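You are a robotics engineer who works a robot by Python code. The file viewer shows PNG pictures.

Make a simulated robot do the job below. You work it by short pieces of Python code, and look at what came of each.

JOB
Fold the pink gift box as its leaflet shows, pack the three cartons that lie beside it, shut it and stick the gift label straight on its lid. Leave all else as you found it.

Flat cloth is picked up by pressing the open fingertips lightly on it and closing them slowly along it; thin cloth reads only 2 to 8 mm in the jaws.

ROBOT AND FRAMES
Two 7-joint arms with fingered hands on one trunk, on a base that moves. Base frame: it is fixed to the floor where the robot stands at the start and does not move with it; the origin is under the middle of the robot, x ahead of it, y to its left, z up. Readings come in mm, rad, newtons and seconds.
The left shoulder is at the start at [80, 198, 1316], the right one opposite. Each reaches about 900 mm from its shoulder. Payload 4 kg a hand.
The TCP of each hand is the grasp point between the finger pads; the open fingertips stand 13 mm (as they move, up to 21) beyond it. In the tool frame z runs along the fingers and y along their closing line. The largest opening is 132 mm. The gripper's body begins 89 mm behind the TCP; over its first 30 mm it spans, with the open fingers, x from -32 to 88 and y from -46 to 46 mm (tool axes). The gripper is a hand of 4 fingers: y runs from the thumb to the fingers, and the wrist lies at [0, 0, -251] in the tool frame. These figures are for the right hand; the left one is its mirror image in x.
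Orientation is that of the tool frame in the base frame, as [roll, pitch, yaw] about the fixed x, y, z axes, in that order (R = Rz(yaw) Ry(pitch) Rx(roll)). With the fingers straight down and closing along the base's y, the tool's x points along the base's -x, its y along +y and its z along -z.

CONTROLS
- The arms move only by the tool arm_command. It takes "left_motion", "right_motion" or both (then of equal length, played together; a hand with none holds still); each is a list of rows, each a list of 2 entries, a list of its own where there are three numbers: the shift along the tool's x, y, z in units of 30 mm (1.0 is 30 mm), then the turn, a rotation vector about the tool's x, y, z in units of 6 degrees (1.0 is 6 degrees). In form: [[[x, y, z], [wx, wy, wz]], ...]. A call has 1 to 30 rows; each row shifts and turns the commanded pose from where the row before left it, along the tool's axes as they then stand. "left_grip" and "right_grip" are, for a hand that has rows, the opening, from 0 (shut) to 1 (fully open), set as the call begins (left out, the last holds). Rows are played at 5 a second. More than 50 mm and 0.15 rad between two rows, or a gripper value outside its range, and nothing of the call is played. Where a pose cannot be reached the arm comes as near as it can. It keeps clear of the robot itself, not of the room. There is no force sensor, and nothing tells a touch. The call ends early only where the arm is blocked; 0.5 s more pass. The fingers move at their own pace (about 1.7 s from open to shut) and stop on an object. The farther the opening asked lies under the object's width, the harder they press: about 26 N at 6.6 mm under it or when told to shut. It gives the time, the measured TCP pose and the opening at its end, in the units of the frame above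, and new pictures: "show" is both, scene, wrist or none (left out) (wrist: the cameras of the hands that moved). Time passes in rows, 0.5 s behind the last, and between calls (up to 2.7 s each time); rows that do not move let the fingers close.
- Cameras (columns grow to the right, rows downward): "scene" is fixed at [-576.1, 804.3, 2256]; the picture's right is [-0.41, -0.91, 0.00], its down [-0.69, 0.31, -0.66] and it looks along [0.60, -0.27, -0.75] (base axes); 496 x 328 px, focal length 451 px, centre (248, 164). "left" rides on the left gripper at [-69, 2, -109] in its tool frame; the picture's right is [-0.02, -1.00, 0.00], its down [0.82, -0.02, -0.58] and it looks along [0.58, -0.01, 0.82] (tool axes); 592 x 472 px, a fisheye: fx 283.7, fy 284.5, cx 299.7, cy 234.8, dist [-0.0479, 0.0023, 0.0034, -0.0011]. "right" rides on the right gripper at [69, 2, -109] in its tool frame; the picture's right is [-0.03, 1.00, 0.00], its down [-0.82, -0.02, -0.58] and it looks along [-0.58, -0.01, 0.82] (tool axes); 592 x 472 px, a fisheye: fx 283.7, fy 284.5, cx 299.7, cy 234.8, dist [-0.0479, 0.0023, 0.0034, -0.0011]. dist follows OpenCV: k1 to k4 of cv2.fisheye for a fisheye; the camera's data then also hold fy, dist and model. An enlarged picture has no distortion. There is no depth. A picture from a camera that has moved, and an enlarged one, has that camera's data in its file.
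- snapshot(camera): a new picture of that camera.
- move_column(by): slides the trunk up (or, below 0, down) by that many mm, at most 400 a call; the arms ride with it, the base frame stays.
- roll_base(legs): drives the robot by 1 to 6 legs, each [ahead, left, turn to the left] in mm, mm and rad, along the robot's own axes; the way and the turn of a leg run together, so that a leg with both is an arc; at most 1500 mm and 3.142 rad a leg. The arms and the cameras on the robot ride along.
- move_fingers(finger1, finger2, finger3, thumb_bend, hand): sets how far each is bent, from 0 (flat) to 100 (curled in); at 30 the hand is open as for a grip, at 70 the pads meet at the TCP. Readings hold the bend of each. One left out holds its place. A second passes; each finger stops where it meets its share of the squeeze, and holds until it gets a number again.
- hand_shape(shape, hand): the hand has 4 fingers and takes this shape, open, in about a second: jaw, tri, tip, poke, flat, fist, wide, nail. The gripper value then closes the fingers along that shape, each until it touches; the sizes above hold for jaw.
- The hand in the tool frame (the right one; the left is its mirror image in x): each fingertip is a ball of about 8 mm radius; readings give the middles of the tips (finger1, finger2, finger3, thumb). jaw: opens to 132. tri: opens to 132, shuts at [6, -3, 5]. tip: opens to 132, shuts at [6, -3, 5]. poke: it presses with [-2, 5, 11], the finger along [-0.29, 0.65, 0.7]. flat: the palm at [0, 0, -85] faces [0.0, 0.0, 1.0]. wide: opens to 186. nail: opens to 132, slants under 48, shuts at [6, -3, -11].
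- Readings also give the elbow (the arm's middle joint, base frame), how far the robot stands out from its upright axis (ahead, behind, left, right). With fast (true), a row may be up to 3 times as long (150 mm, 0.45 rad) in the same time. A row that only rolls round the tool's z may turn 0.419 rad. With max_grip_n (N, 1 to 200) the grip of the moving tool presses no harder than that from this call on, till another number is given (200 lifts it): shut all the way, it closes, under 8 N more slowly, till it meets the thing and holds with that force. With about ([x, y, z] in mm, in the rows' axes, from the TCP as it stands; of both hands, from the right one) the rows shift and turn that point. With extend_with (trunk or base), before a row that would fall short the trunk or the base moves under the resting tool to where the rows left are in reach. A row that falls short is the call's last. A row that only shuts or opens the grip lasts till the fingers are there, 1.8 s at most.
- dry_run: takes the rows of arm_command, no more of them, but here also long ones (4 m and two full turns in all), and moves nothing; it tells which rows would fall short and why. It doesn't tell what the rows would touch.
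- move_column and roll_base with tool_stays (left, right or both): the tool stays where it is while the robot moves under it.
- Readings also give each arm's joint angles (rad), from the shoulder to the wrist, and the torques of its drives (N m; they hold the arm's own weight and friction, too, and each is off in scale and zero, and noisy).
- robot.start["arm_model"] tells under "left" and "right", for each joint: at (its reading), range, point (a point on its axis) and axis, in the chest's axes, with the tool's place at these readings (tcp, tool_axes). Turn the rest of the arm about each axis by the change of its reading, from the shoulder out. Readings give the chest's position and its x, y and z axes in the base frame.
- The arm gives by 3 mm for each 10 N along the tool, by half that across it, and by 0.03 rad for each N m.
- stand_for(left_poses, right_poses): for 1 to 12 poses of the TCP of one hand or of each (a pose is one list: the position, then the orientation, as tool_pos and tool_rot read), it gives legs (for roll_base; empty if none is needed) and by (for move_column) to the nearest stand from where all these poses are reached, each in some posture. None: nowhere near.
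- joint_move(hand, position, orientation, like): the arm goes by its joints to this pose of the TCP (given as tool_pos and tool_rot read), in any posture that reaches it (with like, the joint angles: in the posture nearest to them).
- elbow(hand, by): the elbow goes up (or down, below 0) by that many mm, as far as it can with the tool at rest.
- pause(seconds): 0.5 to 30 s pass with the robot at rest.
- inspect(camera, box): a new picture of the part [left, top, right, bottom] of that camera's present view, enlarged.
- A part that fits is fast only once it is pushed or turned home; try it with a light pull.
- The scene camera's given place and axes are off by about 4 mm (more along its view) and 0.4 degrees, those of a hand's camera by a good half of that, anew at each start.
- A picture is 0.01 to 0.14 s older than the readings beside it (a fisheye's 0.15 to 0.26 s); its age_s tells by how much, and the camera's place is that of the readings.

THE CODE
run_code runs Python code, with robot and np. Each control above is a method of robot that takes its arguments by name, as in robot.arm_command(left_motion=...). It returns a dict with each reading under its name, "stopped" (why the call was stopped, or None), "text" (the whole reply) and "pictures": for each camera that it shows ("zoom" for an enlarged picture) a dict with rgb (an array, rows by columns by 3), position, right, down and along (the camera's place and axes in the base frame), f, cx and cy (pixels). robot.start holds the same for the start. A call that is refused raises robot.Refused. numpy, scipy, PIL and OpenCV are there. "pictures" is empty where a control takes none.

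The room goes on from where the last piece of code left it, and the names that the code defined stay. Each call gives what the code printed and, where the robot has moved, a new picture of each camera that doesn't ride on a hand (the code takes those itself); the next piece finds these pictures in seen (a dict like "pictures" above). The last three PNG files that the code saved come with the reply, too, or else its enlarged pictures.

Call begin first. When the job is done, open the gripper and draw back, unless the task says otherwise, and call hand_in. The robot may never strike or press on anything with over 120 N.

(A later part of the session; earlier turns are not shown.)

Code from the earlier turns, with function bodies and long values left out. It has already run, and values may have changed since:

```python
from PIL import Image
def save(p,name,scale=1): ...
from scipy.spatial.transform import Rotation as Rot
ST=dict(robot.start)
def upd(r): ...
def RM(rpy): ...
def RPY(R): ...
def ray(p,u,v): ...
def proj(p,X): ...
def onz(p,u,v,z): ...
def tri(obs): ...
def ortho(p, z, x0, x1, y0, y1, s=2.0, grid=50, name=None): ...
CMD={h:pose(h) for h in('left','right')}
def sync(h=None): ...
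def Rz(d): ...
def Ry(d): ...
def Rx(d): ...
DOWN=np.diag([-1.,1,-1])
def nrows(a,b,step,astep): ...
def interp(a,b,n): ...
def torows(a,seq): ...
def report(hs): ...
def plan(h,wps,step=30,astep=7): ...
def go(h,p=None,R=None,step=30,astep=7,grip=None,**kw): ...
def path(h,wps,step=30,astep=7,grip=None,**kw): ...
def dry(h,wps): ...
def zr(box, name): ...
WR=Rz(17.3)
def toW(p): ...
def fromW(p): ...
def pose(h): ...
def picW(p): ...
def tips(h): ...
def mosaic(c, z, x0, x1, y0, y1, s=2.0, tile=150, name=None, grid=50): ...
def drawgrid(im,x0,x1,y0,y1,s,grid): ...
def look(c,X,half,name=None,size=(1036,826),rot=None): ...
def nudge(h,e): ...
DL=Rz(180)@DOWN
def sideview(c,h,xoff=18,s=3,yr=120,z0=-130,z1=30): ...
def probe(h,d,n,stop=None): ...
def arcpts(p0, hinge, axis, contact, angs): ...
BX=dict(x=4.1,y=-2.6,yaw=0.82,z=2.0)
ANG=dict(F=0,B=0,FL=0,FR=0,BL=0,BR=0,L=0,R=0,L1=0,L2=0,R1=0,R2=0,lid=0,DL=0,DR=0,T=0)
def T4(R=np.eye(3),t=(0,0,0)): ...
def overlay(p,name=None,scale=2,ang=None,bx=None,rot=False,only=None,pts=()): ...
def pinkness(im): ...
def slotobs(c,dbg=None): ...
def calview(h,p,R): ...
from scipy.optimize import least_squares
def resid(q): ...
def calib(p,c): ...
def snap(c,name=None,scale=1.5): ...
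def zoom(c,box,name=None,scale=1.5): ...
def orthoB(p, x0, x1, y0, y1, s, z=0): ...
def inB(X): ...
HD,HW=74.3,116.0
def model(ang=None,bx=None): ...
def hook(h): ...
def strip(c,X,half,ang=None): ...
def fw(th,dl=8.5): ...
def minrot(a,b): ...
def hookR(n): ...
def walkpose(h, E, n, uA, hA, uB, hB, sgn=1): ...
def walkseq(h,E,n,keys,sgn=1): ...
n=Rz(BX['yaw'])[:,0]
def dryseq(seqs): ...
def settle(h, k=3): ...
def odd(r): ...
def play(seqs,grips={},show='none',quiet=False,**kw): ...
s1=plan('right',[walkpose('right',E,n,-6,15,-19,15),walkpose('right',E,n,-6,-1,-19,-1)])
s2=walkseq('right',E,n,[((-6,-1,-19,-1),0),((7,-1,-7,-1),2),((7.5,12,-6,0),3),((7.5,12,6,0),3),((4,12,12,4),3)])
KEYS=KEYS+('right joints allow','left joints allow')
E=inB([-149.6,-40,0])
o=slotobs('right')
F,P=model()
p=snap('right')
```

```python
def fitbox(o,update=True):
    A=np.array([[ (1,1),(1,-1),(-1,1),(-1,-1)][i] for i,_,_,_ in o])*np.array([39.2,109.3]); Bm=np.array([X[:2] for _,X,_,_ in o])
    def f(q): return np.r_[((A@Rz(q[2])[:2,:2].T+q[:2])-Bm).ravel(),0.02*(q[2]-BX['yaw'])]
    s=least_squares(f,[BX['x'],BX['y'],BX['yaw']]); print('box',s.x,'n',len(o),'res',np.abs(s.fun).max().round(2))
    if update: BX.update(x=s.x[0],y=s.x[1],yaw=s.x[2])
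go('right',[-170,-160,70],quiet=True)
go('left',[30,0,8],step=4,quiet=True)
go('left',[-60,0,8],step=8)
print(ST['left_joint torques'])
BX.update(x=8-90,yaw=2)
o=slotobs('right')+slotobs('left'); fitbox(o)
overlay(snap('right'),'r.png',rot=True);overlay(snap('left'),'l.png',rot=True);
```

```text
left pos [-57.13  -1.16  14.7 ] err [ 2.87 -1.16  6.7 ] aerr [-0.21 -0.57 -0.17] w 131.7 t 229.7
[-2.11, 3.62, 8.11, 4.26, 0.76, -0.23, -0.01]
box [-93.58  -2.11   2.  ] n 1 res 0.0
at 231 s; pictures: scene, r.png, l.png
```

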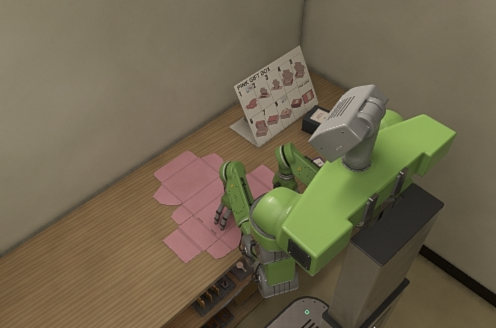

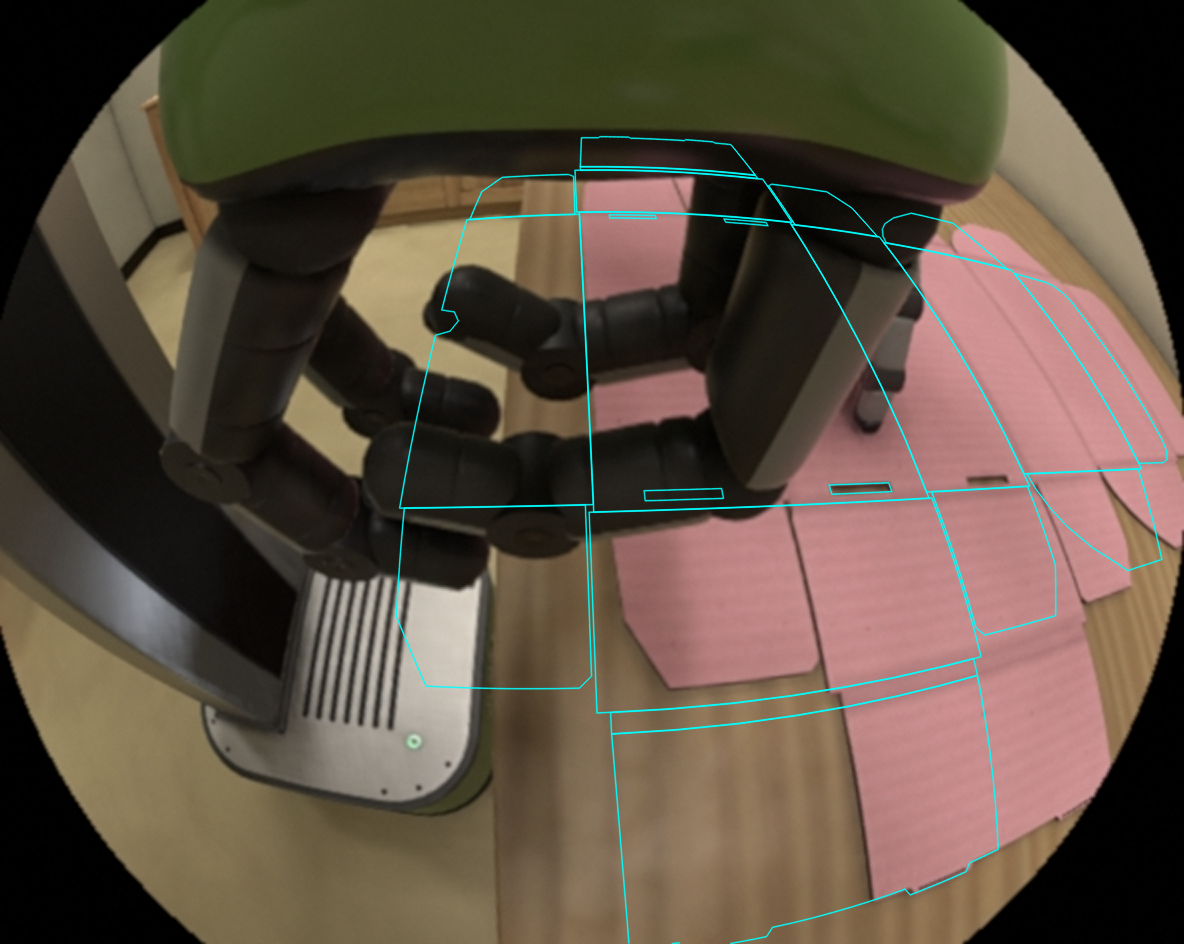

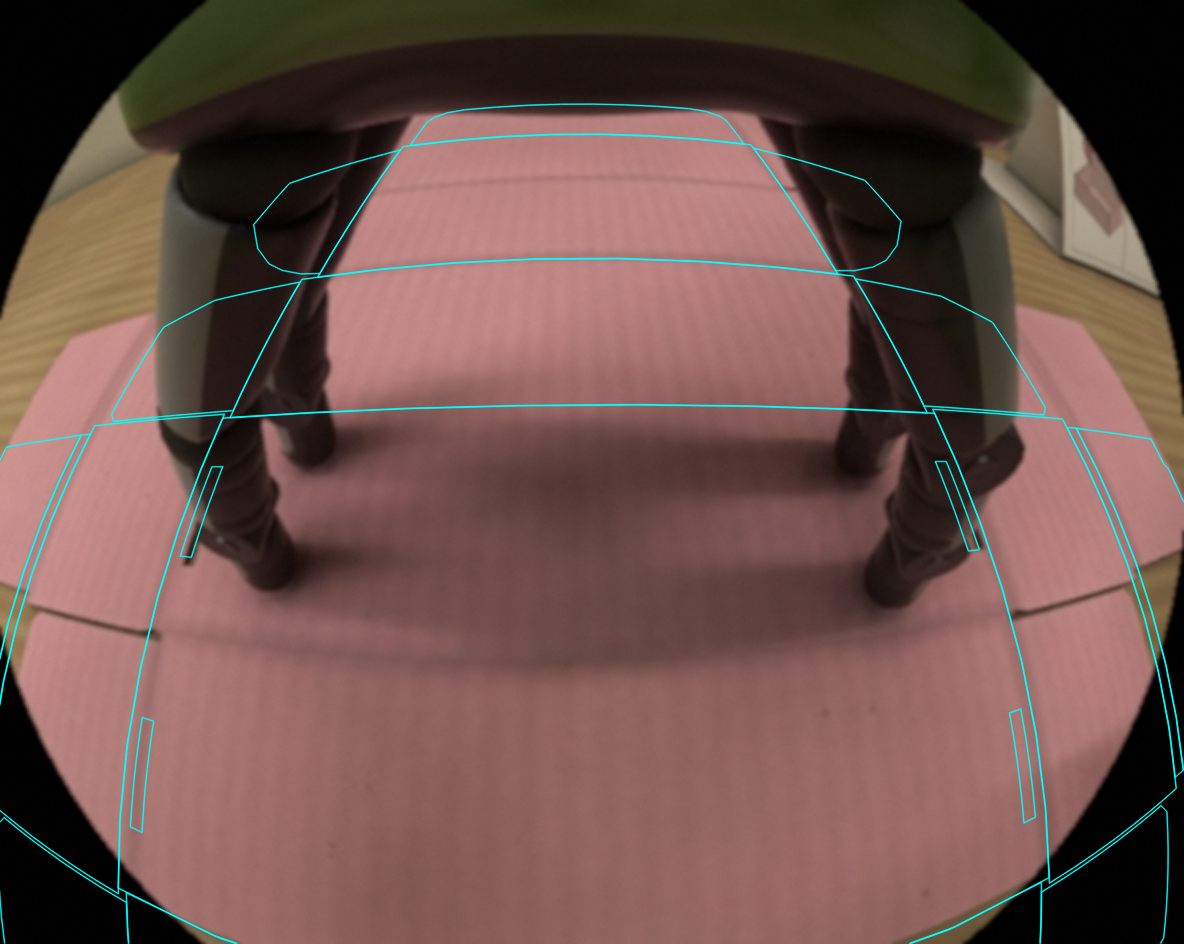

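```python
AM=robot.start['arm_model']
def fk(h,q=None):
    m=AM[h]; q=np.array(ST[h+'_joint angles'] if q is None else q); M=np.eye(4); P=[];A=[]
    for i in range(7):
        a=np.array(m['axis'][i]);a=a/np.linalg.norm(a);p=np.array(m['point'][i])
        P.append(M[:3,:3]@p+M[:3,3]);A.append(M[:3,:3]@a)
        R=Rot.from_rotvec(a*(q[i]-m['at'][i])).as_matrix(); M=M@T4(R,p-R@p)
    C=np.array(ST['chest axes']).T; c=np.array(ST['chest position'])
    tw=lambda p: toW(C@p+c)
    return np.array([tw(p) for p in P]),np.array([WR.T@C@a for a in A]),tw(M[:3,:3]@np.array(m['tcp'])+M[:3,3])
def jac(h,X=None):
    P,A,t=fk(h); X=t if X is None else X
    return np.array([np.cross(A[i],X-P[i]) for i in range(7)])/1000
for h in('left','right'): print(fk(h)[2],pose(h)[0]); print(jac(h))
BX.update(x=-15.2)
def force(h,t0,X=None):
    # force of the world on the hand, from the change of torques
    J=jac(h,X); w=1/np.array([.5,.5,.5,.35,.1,.1,.05]); d=np.array(ST[h+'_joint torques'])-t0
    return -np.linalg.lstsq(J*w[:,None],d*w,rcond=None)[0]
tq=np.array(ST['left_joint torques'])
go('left',[-60,0,25],step=5,quiet=True); t0=np.array(ST['left_joint torques']); print(t0)
J=jac('left');w=1/np.array([.5,.5,.5,.35,.1,.1,.05]); print(-np.linalg.lstsq(J*w[:,None],(tq-t0)*w,rcond=None)[0])
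```

```text
[-58.24   0.33  14.44] [-57.42  -1.07  14.5 ]
[[ 0.19  0.4   0.  ]
 [ 0.45 -0.21  0.44]
 [ 0.3  -0.14  0.45]
 [ 0.22 -0.1   0.31]
 [-0.11 -0.22 -0.  ]
 [ 0.08 -0.2   0.  ]
 [ 0.    0.    0.  ]]
[-168.63 -159.95   70.83] [-166.69 -161.23   70.6 ]
[[ 0.05 -0.29  0.  ]
 [ 0.44  0.07  0.29]
 [ 0.32  0.05  0.41]
 [ 0.19  0.03  0.3 ]
 [-0.04  0.24 -0.  ]
 [-0.16  0.15  0.  ]
 [-0.   -0.    0.  ]]
[-1.72  8.   14.61  8.12  0.04 -0.01  0.06]
[ 2.61  1.52 10.13]
at 232 s; pictures: scene
```

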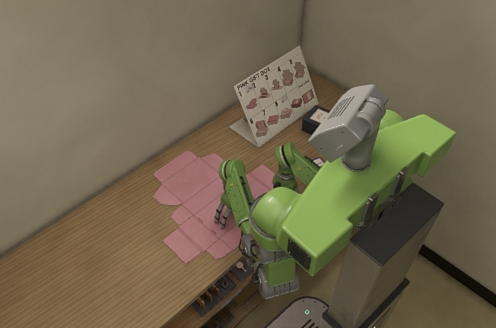

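```python
def both(lw,rw,step=30,astep=7,grips={},**kw):
    a=plan('left',lw,step,astep); b=plan('right',rw,step,astep); m=max(len(a),len(b))
    def rs(h,s):
        if len(s)==m: return s
        full=[CMD[h]]+s; out=[]
        for i in range(1,m+1):
            t=i*len(s)/m; k=min(int(t),len(s)-1); f=t-k
            rv=Rot.from_matrix(full[k][1].T@full[k+1][1]).as_rotvec()
            out.append((full[k][0]+(full[k+1][0]-full[k][0])*f,full[k][1]@Rot.from_rotvec(rv*f).as_matrix()))
        return out
    return play({'left':rs('left',a),'right':rs('right',b)},grips,**kw)
upd(robot.hand_shape(shape='jaw',hand='right'))
go('left',[-60,0,60],quiet=True)
both([([40,110,70],DL)],[([40,-110,70],DOWN)],quiet=True)
fitbox(slotobs('left')+slotobs('right'))
both([(inB([105,235,30]),DL)],[(inB([105,-235,30]),DOWN)],grips={'left':0,'right':0}); upd(robot.pause(seconds=1.5))
T0={}
def tare(*hs):
    for h in hs: T0[h]=np.array(ST[h+'_joint torques'])
def touch(h,d,nmax,thr=2.5,verbose=False):
    tare(h); d=np.array(d,float); u=d/np.linalg.norm(d)
    for i in range(nmax):
        go(h,CMD[h][0]+d,quiet=True); f=force(h,T0[h])
        if verbose: print(CMD[h][0],pose(h)[0]-CMD[h][0],f)
        if -f@u>thr: break
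    print(h,'touch' if -f@u>thr else 'NO touch','cmd',CMD[h][0],'pos',pose(h)[0],'f',f)
for h in('left','right'):
    go(h,[*CMD[h][0][:2],21],quiet=True); touch(h,[0,0,-1.5],10,verbose=True)
```

```text
box [-17.16  -1.12   2.8 ] n 6 res 1.08
left pos [ 76.93 239.25  33.  ] err [0.67 0.52 1.  ] aerr [-0.32 -0.06 -0.11] w 95.4 t 240.2
right pos [  98.65 -230.04   31.2 ] err [-0.53  0.67 -0.8 ] aerr [ 0.21  0.23 -0.02] w 94.4 t 240.2
[ 76.25 238.73  19.5 ] [ 0.41 -2.01 -1.3 ] [0.74 0.5  0.07]
[ 76.25 238.73  18.  ] [-0.56  0.59 -0.4 ] [ 0.61  0.28 -0.06]
[ 76.25 238.73  16.5 ] [ 0.29  0.96 -1.8 ] [ 0.31  0.25 -0.3 ]
[ 76.25 238.73  15.  ] [ 0.8   1.95 -0.3 ] [ 0.71  0.4  -0.09]
[ 76.25 238.73  13.5 ] [0.9  1.92 0.9 ] [-0.24 -0.38  3.59]
left touch cmd [ 76.25 238.73  13.5 ] pos [ 77.15 240.64  14.4 ] f [-0.24 -0.38  3.59]
[  99.18 -230.71   19.5 ] [ 1.17 -0.59  0.1 ] [ 0.78  0.09 -1.04]
[  99.18 -230.71   18.  ] [ 1.08  0.8  -0.4 ] [-0.11  0.2  -0.46]
[  99.18 -230.71   16.5 ] [0.55 0.75 0.5 ] [-0.4  -0.06  0.14]
[  99.18 -230.71   15.  ] [ 1.72  0.49 -0.2 ] [-0.07 -0.11 -0.52]
[  99.18 -230.71   13.5 ] [1.85 0.56 1.  ] [0.26 0.19 0.24]
[  99.18 -230.71   12.  ] [1.82 0.46 2.4 ] [-0.37  0.14  2.31]
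[  99.18 -230.71   10.5 ] [1.85 0.56 3.8 ] [-2.28 -0.44  6.05]
right touch cmd [  99.18 -230.71   10.5 ] pos [ 101.03 -230.16   14.3 ] f [-2.28 -0.44  6.05]
at 250 s; pictures: scene, 433_zoom.png, 434_zoom.png, 435_zoom.png
```

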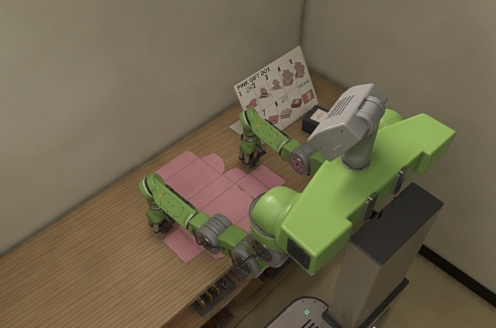

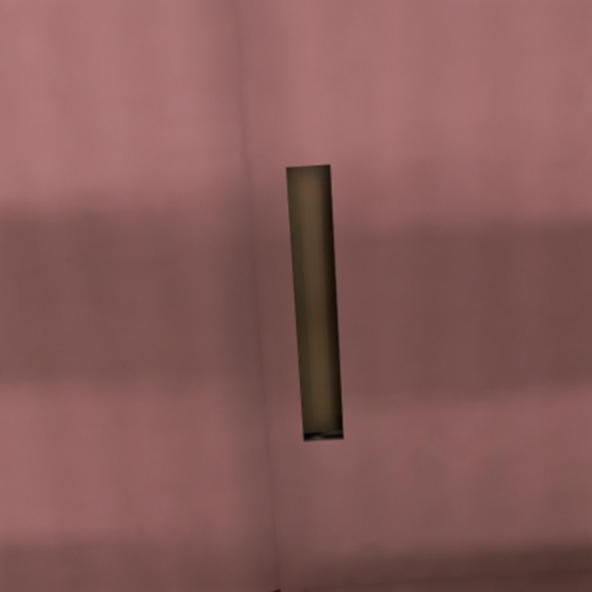

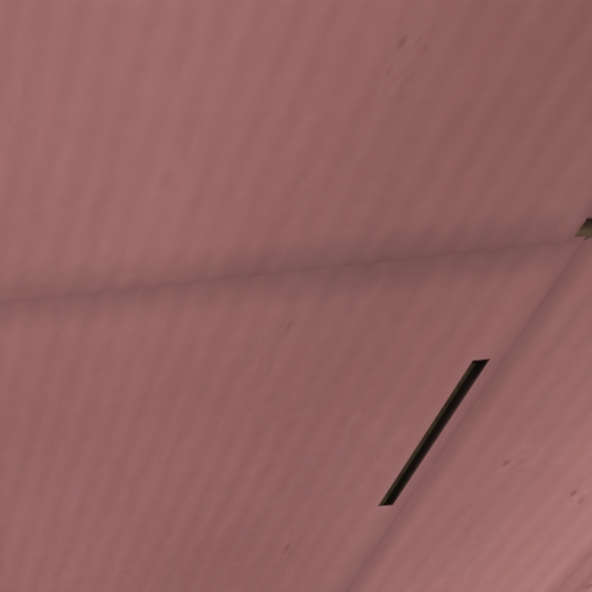

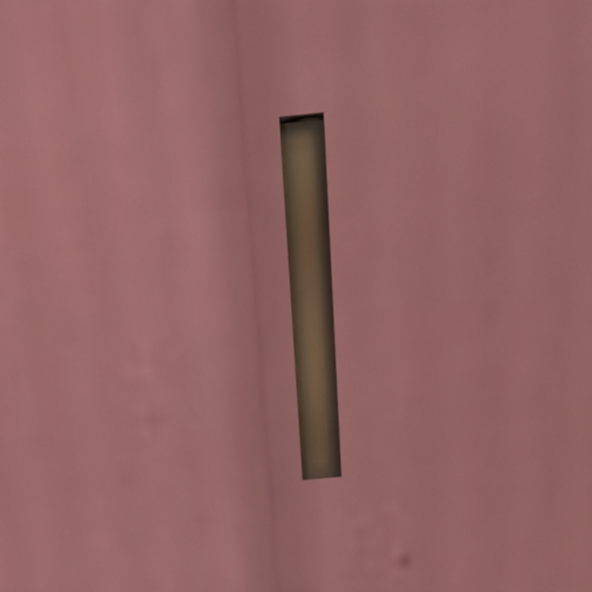

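```python
both([(CMD['left'][0]+[0,0,0.5],None)],[(CMD['right'][0]+[0,0,2.5],None)],quiet=True)
d=Rz(2.8)@np.array([-77,0,0])
both([(CMD['left'][0]+d,None)],[(CMD['right'][0]+d,None)],step=7)
both([(CMD['left'][0]+[5,0,50],None)],[(CMD['right'][0]+[5,0,50],None)],quiet=True,grips={'left':1,'right':1})
both([([-40,110,70],DL)],[([-40,-110,70],DOWN)],quiet=True)
BX.update(x=-82,y=-4)
fitbox(slotobs('left')+slotobs('right'))
overlay(snap('right'),'r.png',rot=True);
```

```text
left pos [ -0.74 235.37  13.6 ] err [-0.08  0.4  -0.4 ] aerr [-0.44 -0.23 -0.28] w 0.0 t 253.5
right pos [  21.26 -233.38   13.4 ] err [-1.01  1.1   0.4 ] aerr [0.15 0.11 0.09] w 0.0 t 253.5
box [-81.57  -3.53   2.96] n 6 res 1.42
at 257 s; pictures: scene, r.png
```

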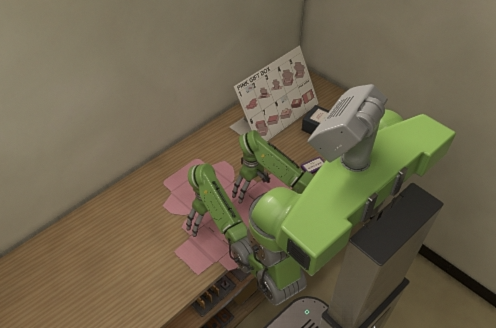

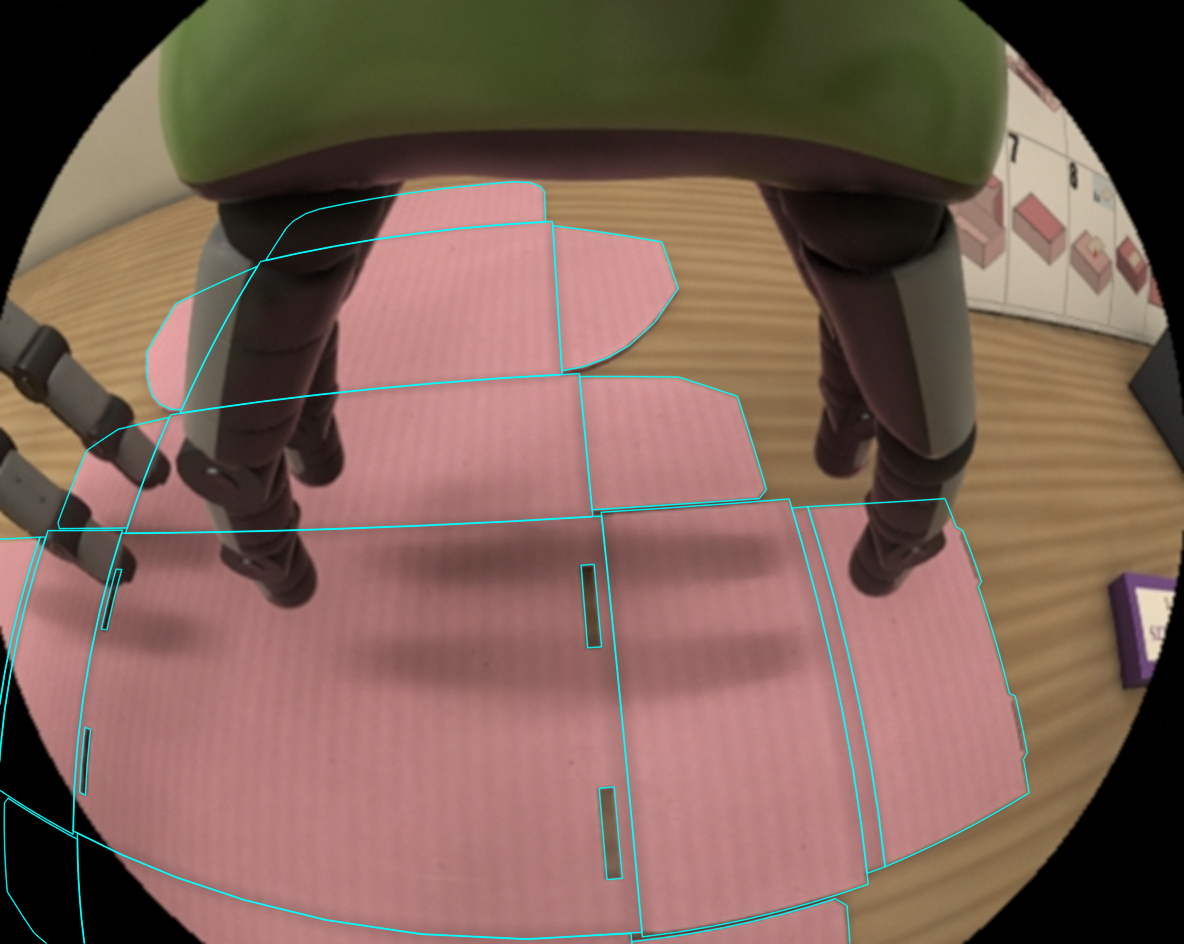

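```python
def BP(p,R=None): return (inB(p), None if R is None else Rz(BX['yaw'])@R)
def at(pt_tool,X,R): return (np.array(X,float)-R@np.array(pt_tool,float),R)
go('right',*BP([-150,-120,70],Rz(90)@DOWN),quiet=True); hook('right')
go('left',*BP([0,55,40],DL),grip=0.55,quiet=True); upd(robot.pause(seconds=1))
go('left',*BP([0,55,18],DL),quiet=True); touch('left',[0,0,-2],10,thr=13)
BALL=(0,27.3,-11.2)
def fwp(th,r=64,off=10,tilt=10,y=-55):
    t=np.radians(th); c=np.array([-HD,y,-1])+r*np.array([-np.cos(t),0,np.sin(t)])+off*np.array([-np.sin(t),0,-np.cos(t)])
    return at(BALL,inB(c),Rz(BX['yaw'])@Ry(-tilt)@Rz(90)@DOWN)
p0=fwp(-2); pre=[(p0[0]+[-28,0,50],p0[1]),(p0[0]+[-28,0,0],p0[1]),p0]
seq=plan('right',pre)+[fwp(t,tilt=10+max(0,t-60)*0.3) for t in range(0,131,8)]
print(p0[0],len(seq)); print(dryseq({'right':seq}))
snap('scene','s.png')
```

```text
[62.0, 63.0, 100.0, 100.0] [[18.2, 27.3, -11.7], [-18.4, 27.1, -10.6], [-17.1, 21.3, -44.2], [17.2, 29.1, -37.7]]
left touch cmd [-84.41  51.4   10.  ] pos [-83.67  53.5   15.9 ] f [-5.86  1.38 16.65]
[-187.67  -64.09  -17.52] 23
every row is in reach
at 273 s; pictures: scene, s.png
```

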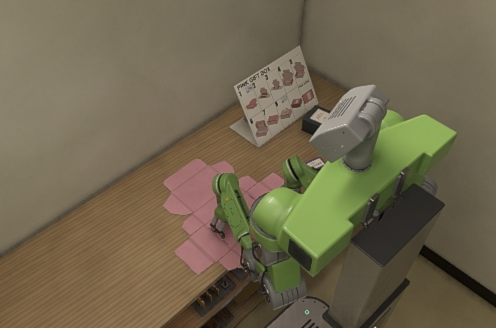

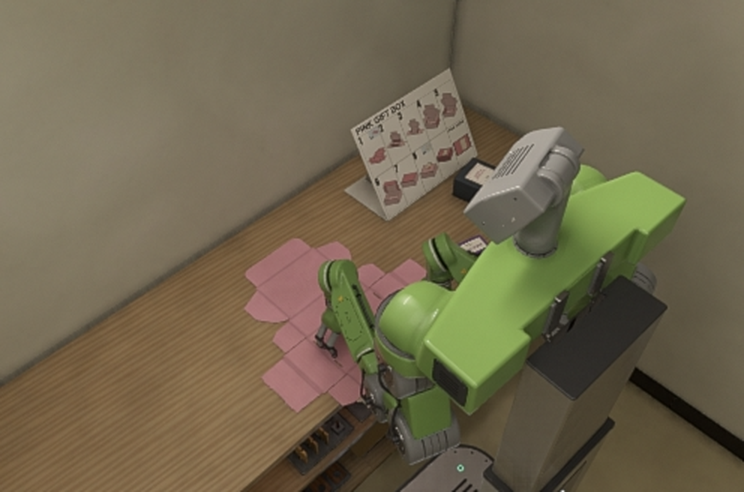

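```python
path('right',pre[:2],step=15,quiet=True); go('right',*p0,step=7); tare('right')
def wf(h):
    # sideways force from the wrist torques only
    J=jac(h)[4:6]; d=(np.array(ST[h+'_joint torques'])-T0[h])[4:6]
    return -np.linalg.lstsq(J,d,rcond=None)[0]
for a,b in((2,14),(18,30),(34,46)):
    play({'right':[fwp(t) for t in range(a,b+1,4)]},quiet=True); print(b,wf('right'),force('right',T0['right']),ST['right_fingertips'][:2])
overlay(snap('right'),'r.png',ang=dict(F=46),rot=True)
snap('scene'); look('scene',inB([-50,50,0]),70,'s.png');
```

```text
right pos [-187.39  -64.6   -16.6 ] err [ 0.28 -0.51  0.92] aerr [-0.12  0.11  0.07] w 13.0 t 277.0
14 [ 0.9  -0.09  0.16] [ 1.53  0.1  -3.4 ] [[18.1, 28.0, -9.8], [-17.4, 27.0, -10.7]]
30 [-0.39 -1.69 -0.09] [ 0.18 -1.64 -3.74] [[18.7, 29.1, -10.1], [-18.1, 28.6, -9.6]]
46 [-1.49 -0.88 -0.28] [-1.19 -1.01 -3.26] [[18.1, 29.9, -9.7], [-17.3, 29.4, -9.5]]
at 281 s; pictures: scene, r.png, s.png
```

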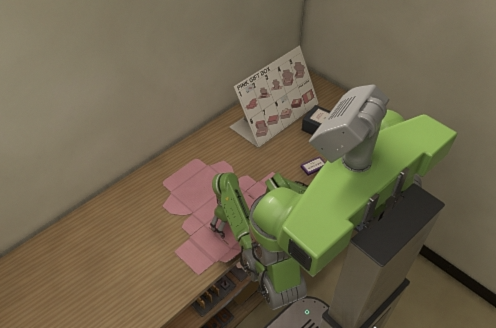

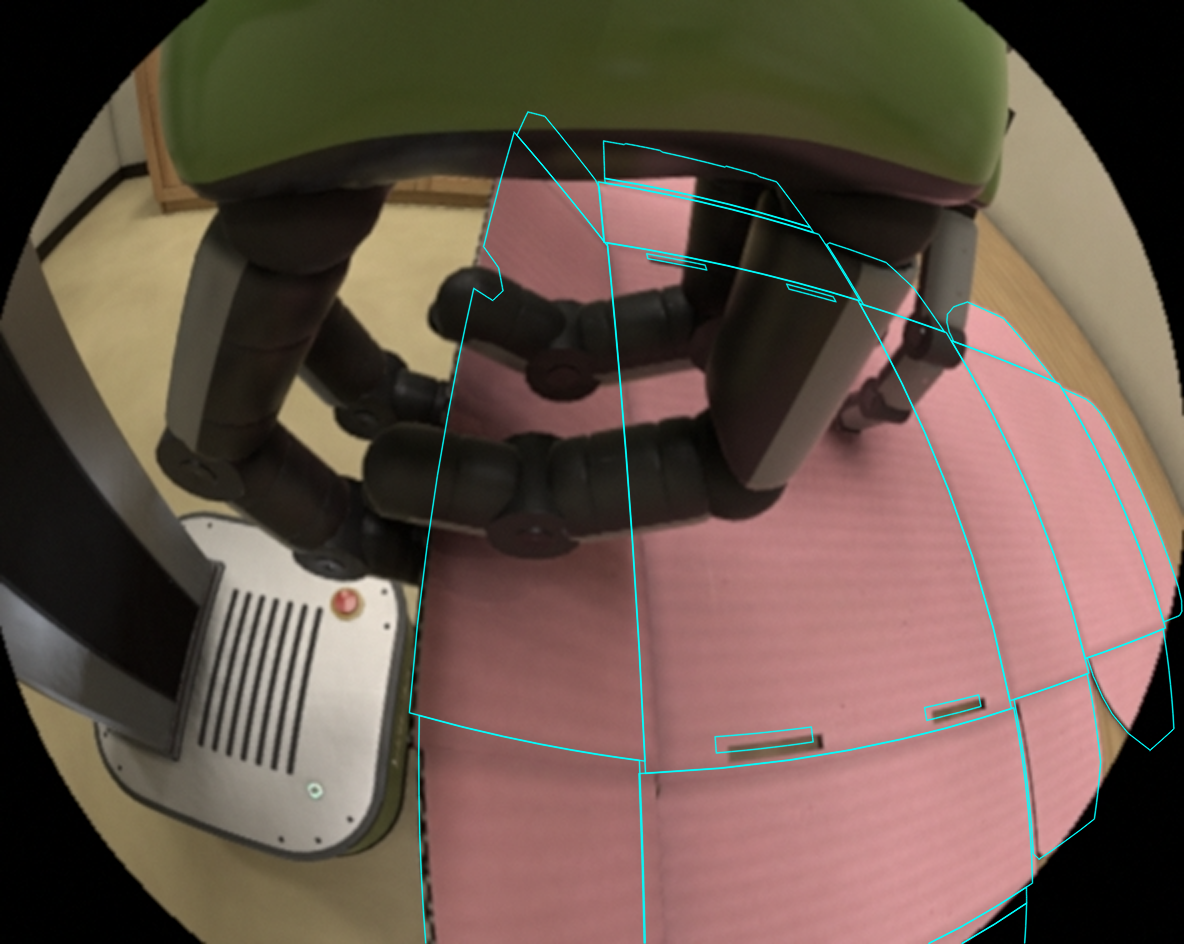

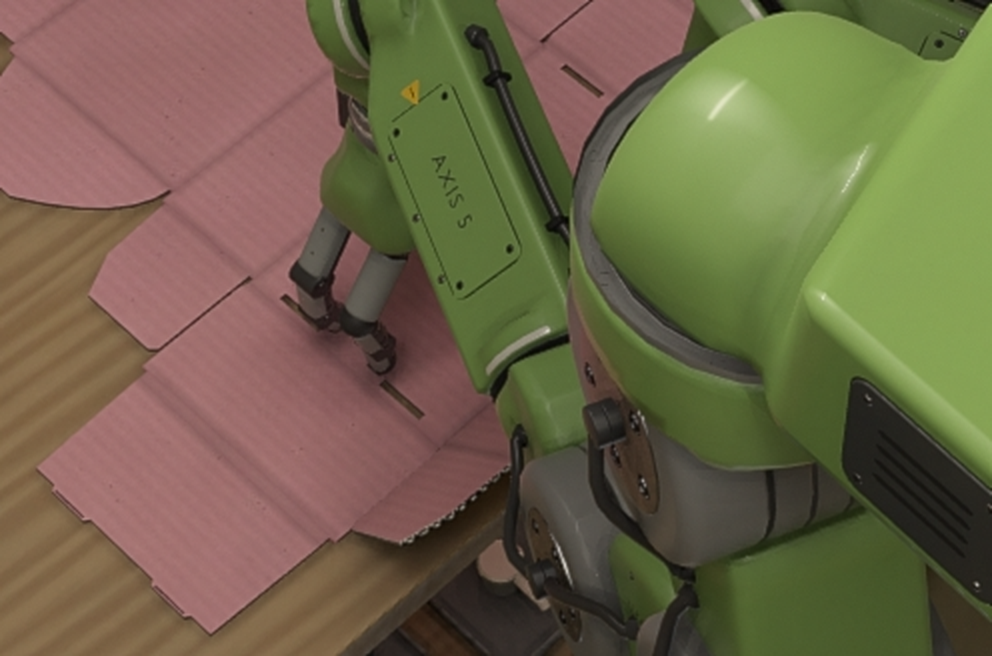

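```python
for a,b in((50,70),(75,95)):
    play({'right':[fwp(t) for t in range(a,b+1,5)]},quiet=True); print(b,wf('right'),force('right',T0['right']),ST['right_fingertips'][:2])
overlay(snap('right'),'a.png',ang=dict(F=95),rot=True)
for t in (85,75,65,55,45,35):
    play({'right':[fwp(t+5),fwp(t)]},quiet=True); print(t,wf('right'),ST['right_fingertips'][:2])
overlay(snap('right'),'r.png',ang=dict(F=60),rot=True)
snap('scene'); look('scene',inB([-50,50,0]),70,'s.png');
```

```text
70 [-2.39 -0.01 -0.43] [-2.38 -0.32 -3.09] [[18.1, 29.9, -9.7], [-17.3, 29.4, -9.5]]
95 [-2.85  0.62 -0.5 ] [-3.27  0.09 -2.28] [[18.1, 29.9, -9.7], [-17.3, 29.4, -9.5]]
85 [-1.12  0.83 -0.2 ] [[18.1, 28.6, -10.2], [-17.3, 29.4, -9.5]]
75 [-0.85 -0.18 -0.15] [[18.3, 28.9, -11.2], [-18.5, 29.3, -9.8]]
65 [-1.05 -0.67 -0.19] [[17.9, 27.5, -10.8], [-17.7, 28.3, -10.5]]
55 [ 0.05 -0.62  0.  ] [[17.9, 27.5, -10.8], [-17.7, 28.3, -10.5]]
45 [-0.44 -1.14 -0.09] [[17.9, 27.5, -10.8], [-17.7, 28.3, -10.5]]
35 [-0.55 -1.22 -0.1 ] [[17.9, 27.5, -10.8], [-17.7, 28.3, -10.5]]
at 289 s; pictures: scene, a.png, r.png, s.png
```

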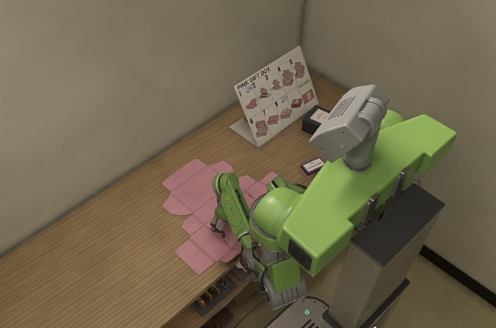

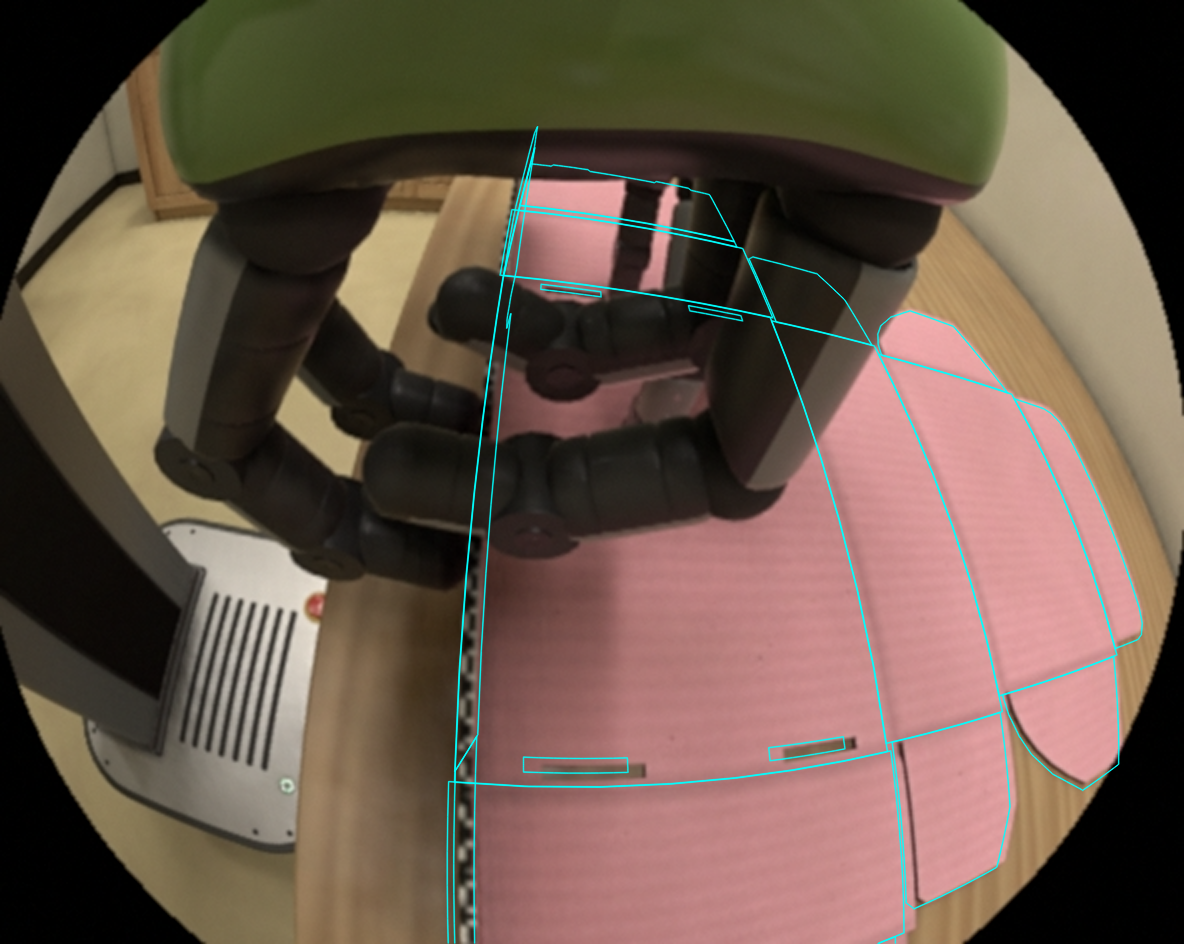

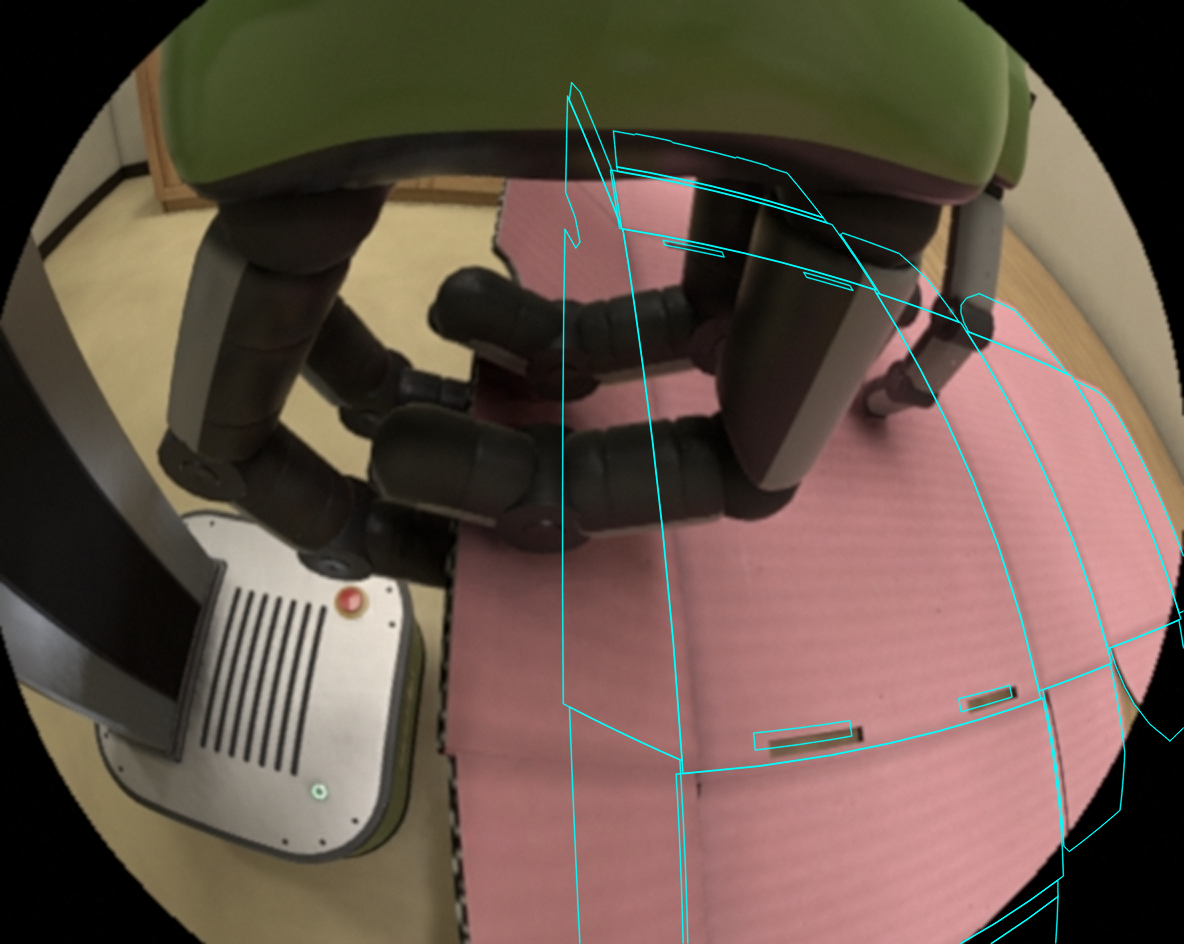

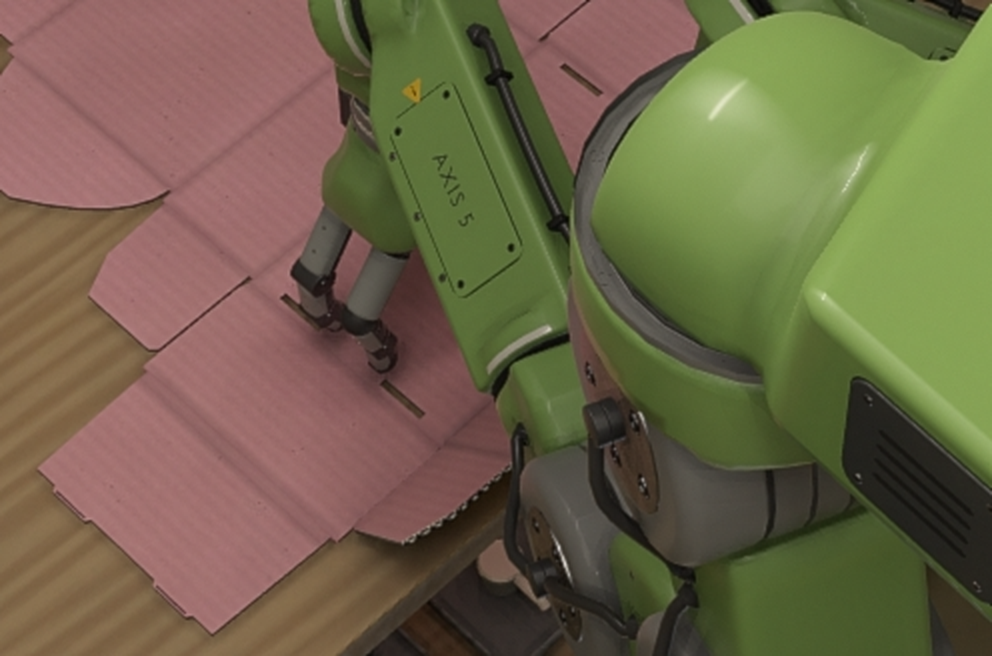

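```python
play({'right':[fwp(42),fwp(50),fwp(50,r=75),fwp(50,r=88),fwp(50,r=100)]},quiet=True)
go('right',*BP([-90,-170,100],Rz(90)@DOWN),quiet=True); upd(robot.hand_shape(shape='jaw',hand='right')); upd(robot.pause(seconds=1.5))
fitbox(slotobs('right'))
overlay(snap('right'),'r.png',ang=dict(F=55),rot=True);
```

```text
box [-80.94  -3.16   3.81] n 2 res 0.81
at 295 s; pictures: scene, r.png
```

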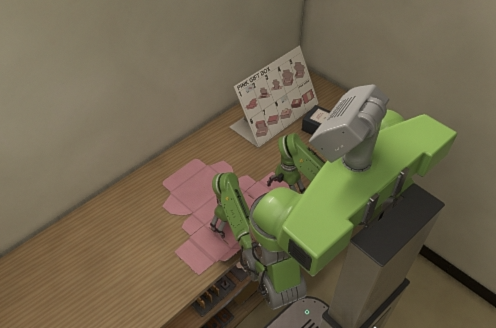

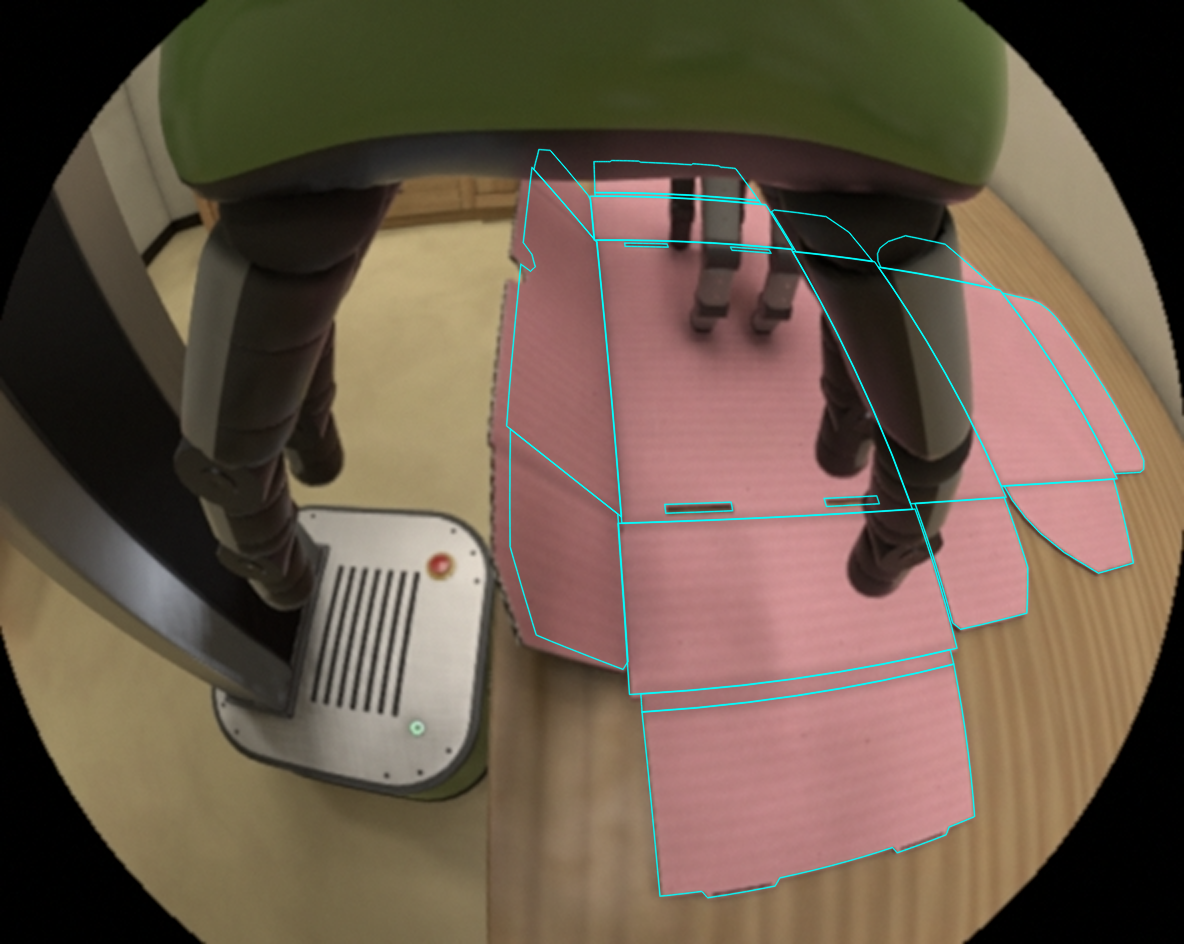

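```python
ANG['F']=48
hook('right')
def hold(h,p,R,grip=None,F=14,z0=20):
    go(h,*BP([p[0],p[1],z0+12],R),grip=grip,quiet=True)
    if grip is not None: upd(robot.pause(seconds=1))
    go(h,*BP([p[0],p[1],z0-1],R),quiet=True,step=7); touch(h,[0,0,-2.5],12,thr=F)
go('left',CMD['left'][0]+[0,0,25],quiet=True)
hold('left',[30,55],DL)
tl=lambda t:10+max(0,t-60)*0.25
pre=[fwp(35,r=110),fwp(35,r=66)]
seq=plan('right',pre)+[fwp(t,r=66,tilt=tl(t)) for t in range(40,136,5)]
print(dryseq({'right':seq}))
path('right',pre,step=15,quiet=True); tare('right')
for a,b in((40,70),(75,100),(105,120),(125,135)):
    play({'right':[fwp(t,r=66,tilt=tl(t)) for t in range(a,b+1,5)]},quiet=True); print(b,ST['right_fingertips'][:2])
upd(robot.pause(seconds=2))
overlay(snap('right'),'a.png',ang=dict(F=135),rot=True)
play({'right':[fwp(t,r=66+(135-t)*0.15,tilt=tl(t)) for t in range(130,64,-5)]+[fwp(65,r=95)]},quiet=True)
go('right',*BP([-110,-150,110],Rz(90)@DOWN),quiet=True)
overlay(snap('right'),'r.png',ang=dict(F=90),rot=True);
```

```text
[62.0, 63.0, 100.0, 100.0] [[18.5, 27.6, -10.6], [-18.2, 27.7, -10.7], [-17.8, 21.1, -44.0], [18.5, 29.2, -38.9]]
left touch cmd [-54.66  53.71   8.5 ] pos [-55.91  55.22  17.5 ] f [-5.34  1.2  17.03]
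every row is in reach
70 [[18.5, 27.6, -10.6], [-17.4, 28.4, -10.6]]
100 [[18.1, 30.2, -9.6], [-17.9, 30.0, -9.6]]
120 [[18.4, 30.1, -11.7], [-17.9, 30.0, -9.6]]
135 [[18.4, 30.1, -11.7], [-18.5, 30.1, -10.8]]
at 323 s; pictures: scene, a.png, r.png
```

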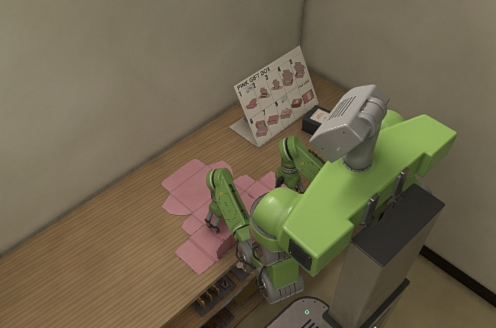

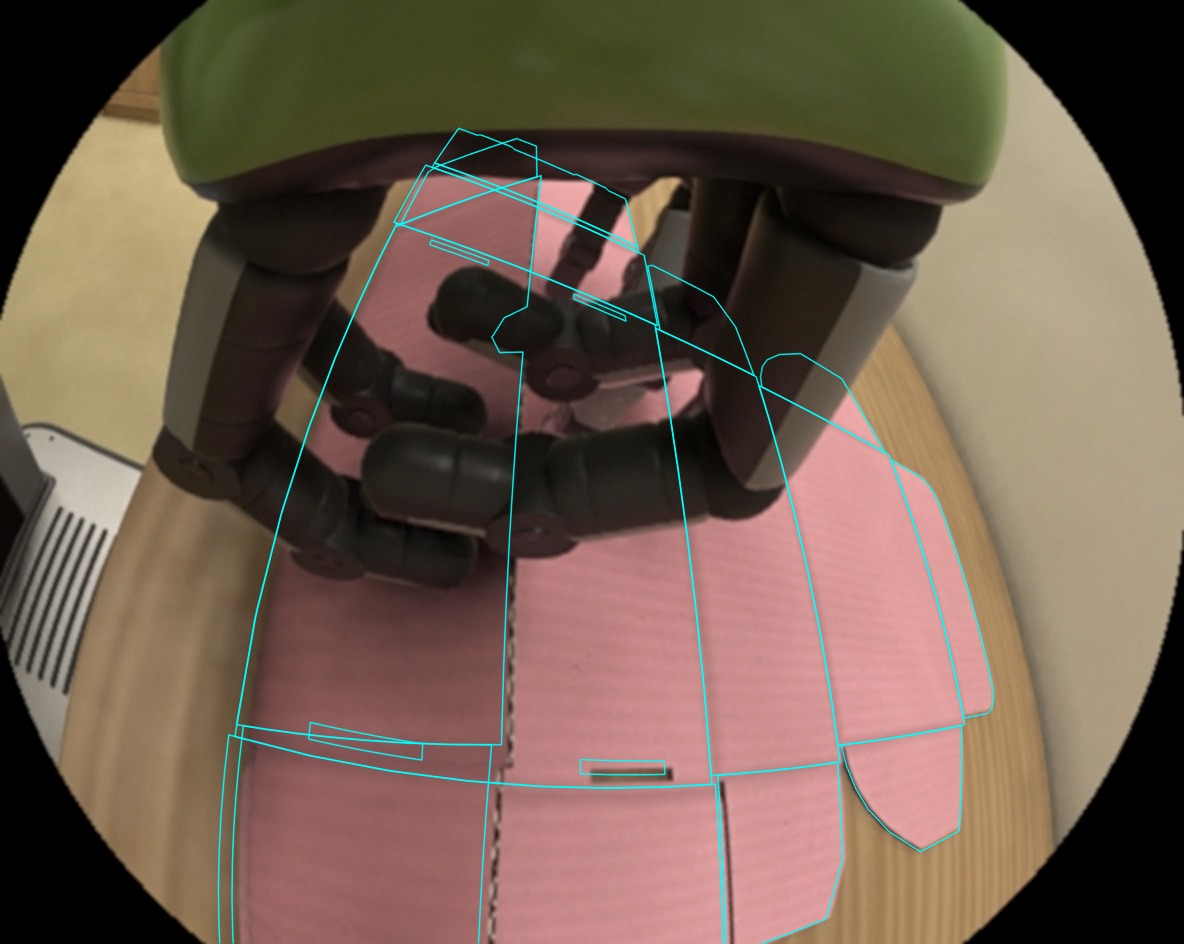

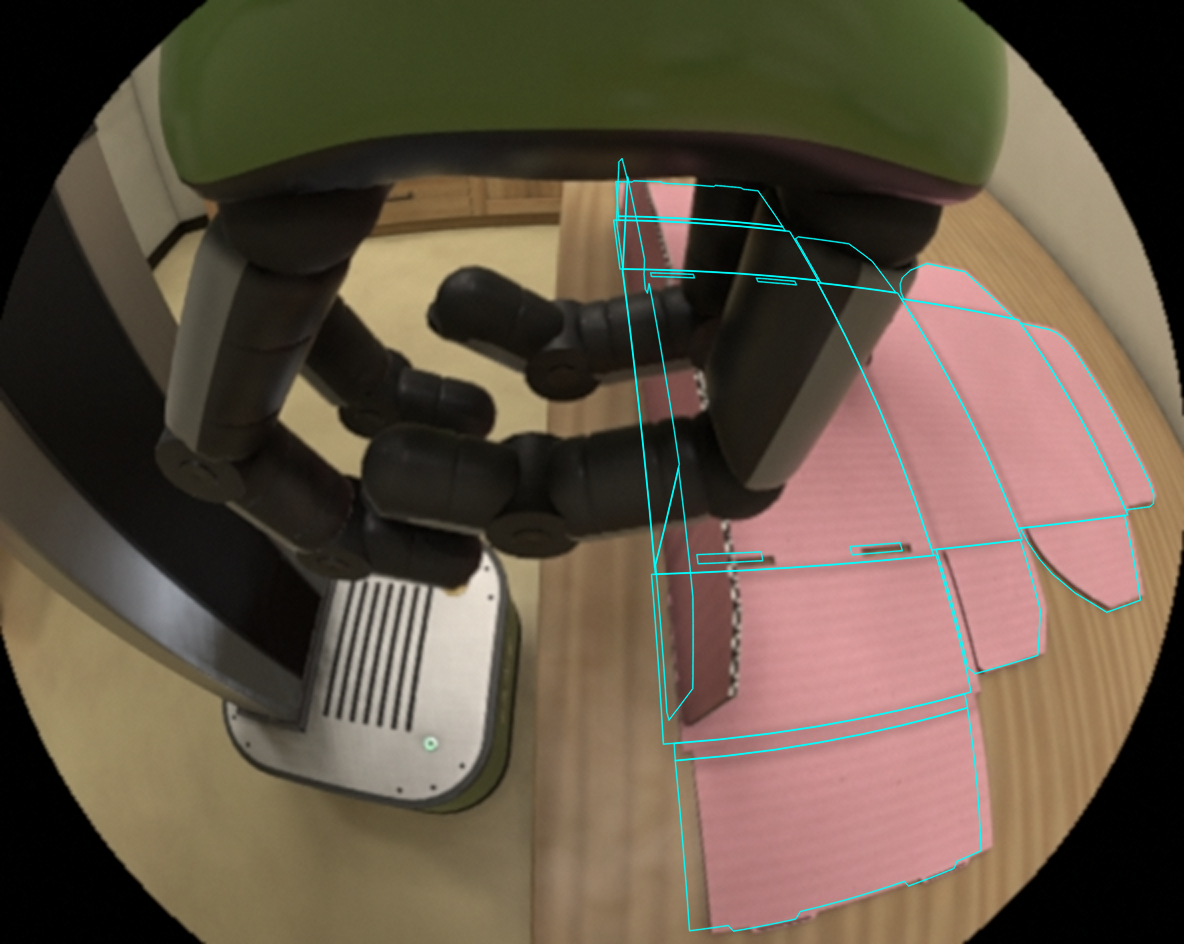

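```python
upd(robot.hand_shape(shape='jaw',hand='right'))
go('right',*BP([-30,-200,100],Rz(90)@DOWN),quiet=True); upd(robot.pause(seconds=1))
fitbox(slotobs('right'))
snap('right'); z1=look('right',inB([-60,-140,40]),120); a=overlay(z1,scale=1.2,ang=dict(F=95),rot=True)
upd(robot.pause(seconds=20))
snap('right'); z2=look('right',inB([-60,-140,40]),120); b=overlay(z2,scale=1.2,ang=dict(F=95),rot=True)
Image.fromarray(np.hstack([a,b])).save('a.png')
```

```text
box [-78.79  -4.12   4.51] n 3 res 1.54
at 347 s; pictures: scene, a.png
```

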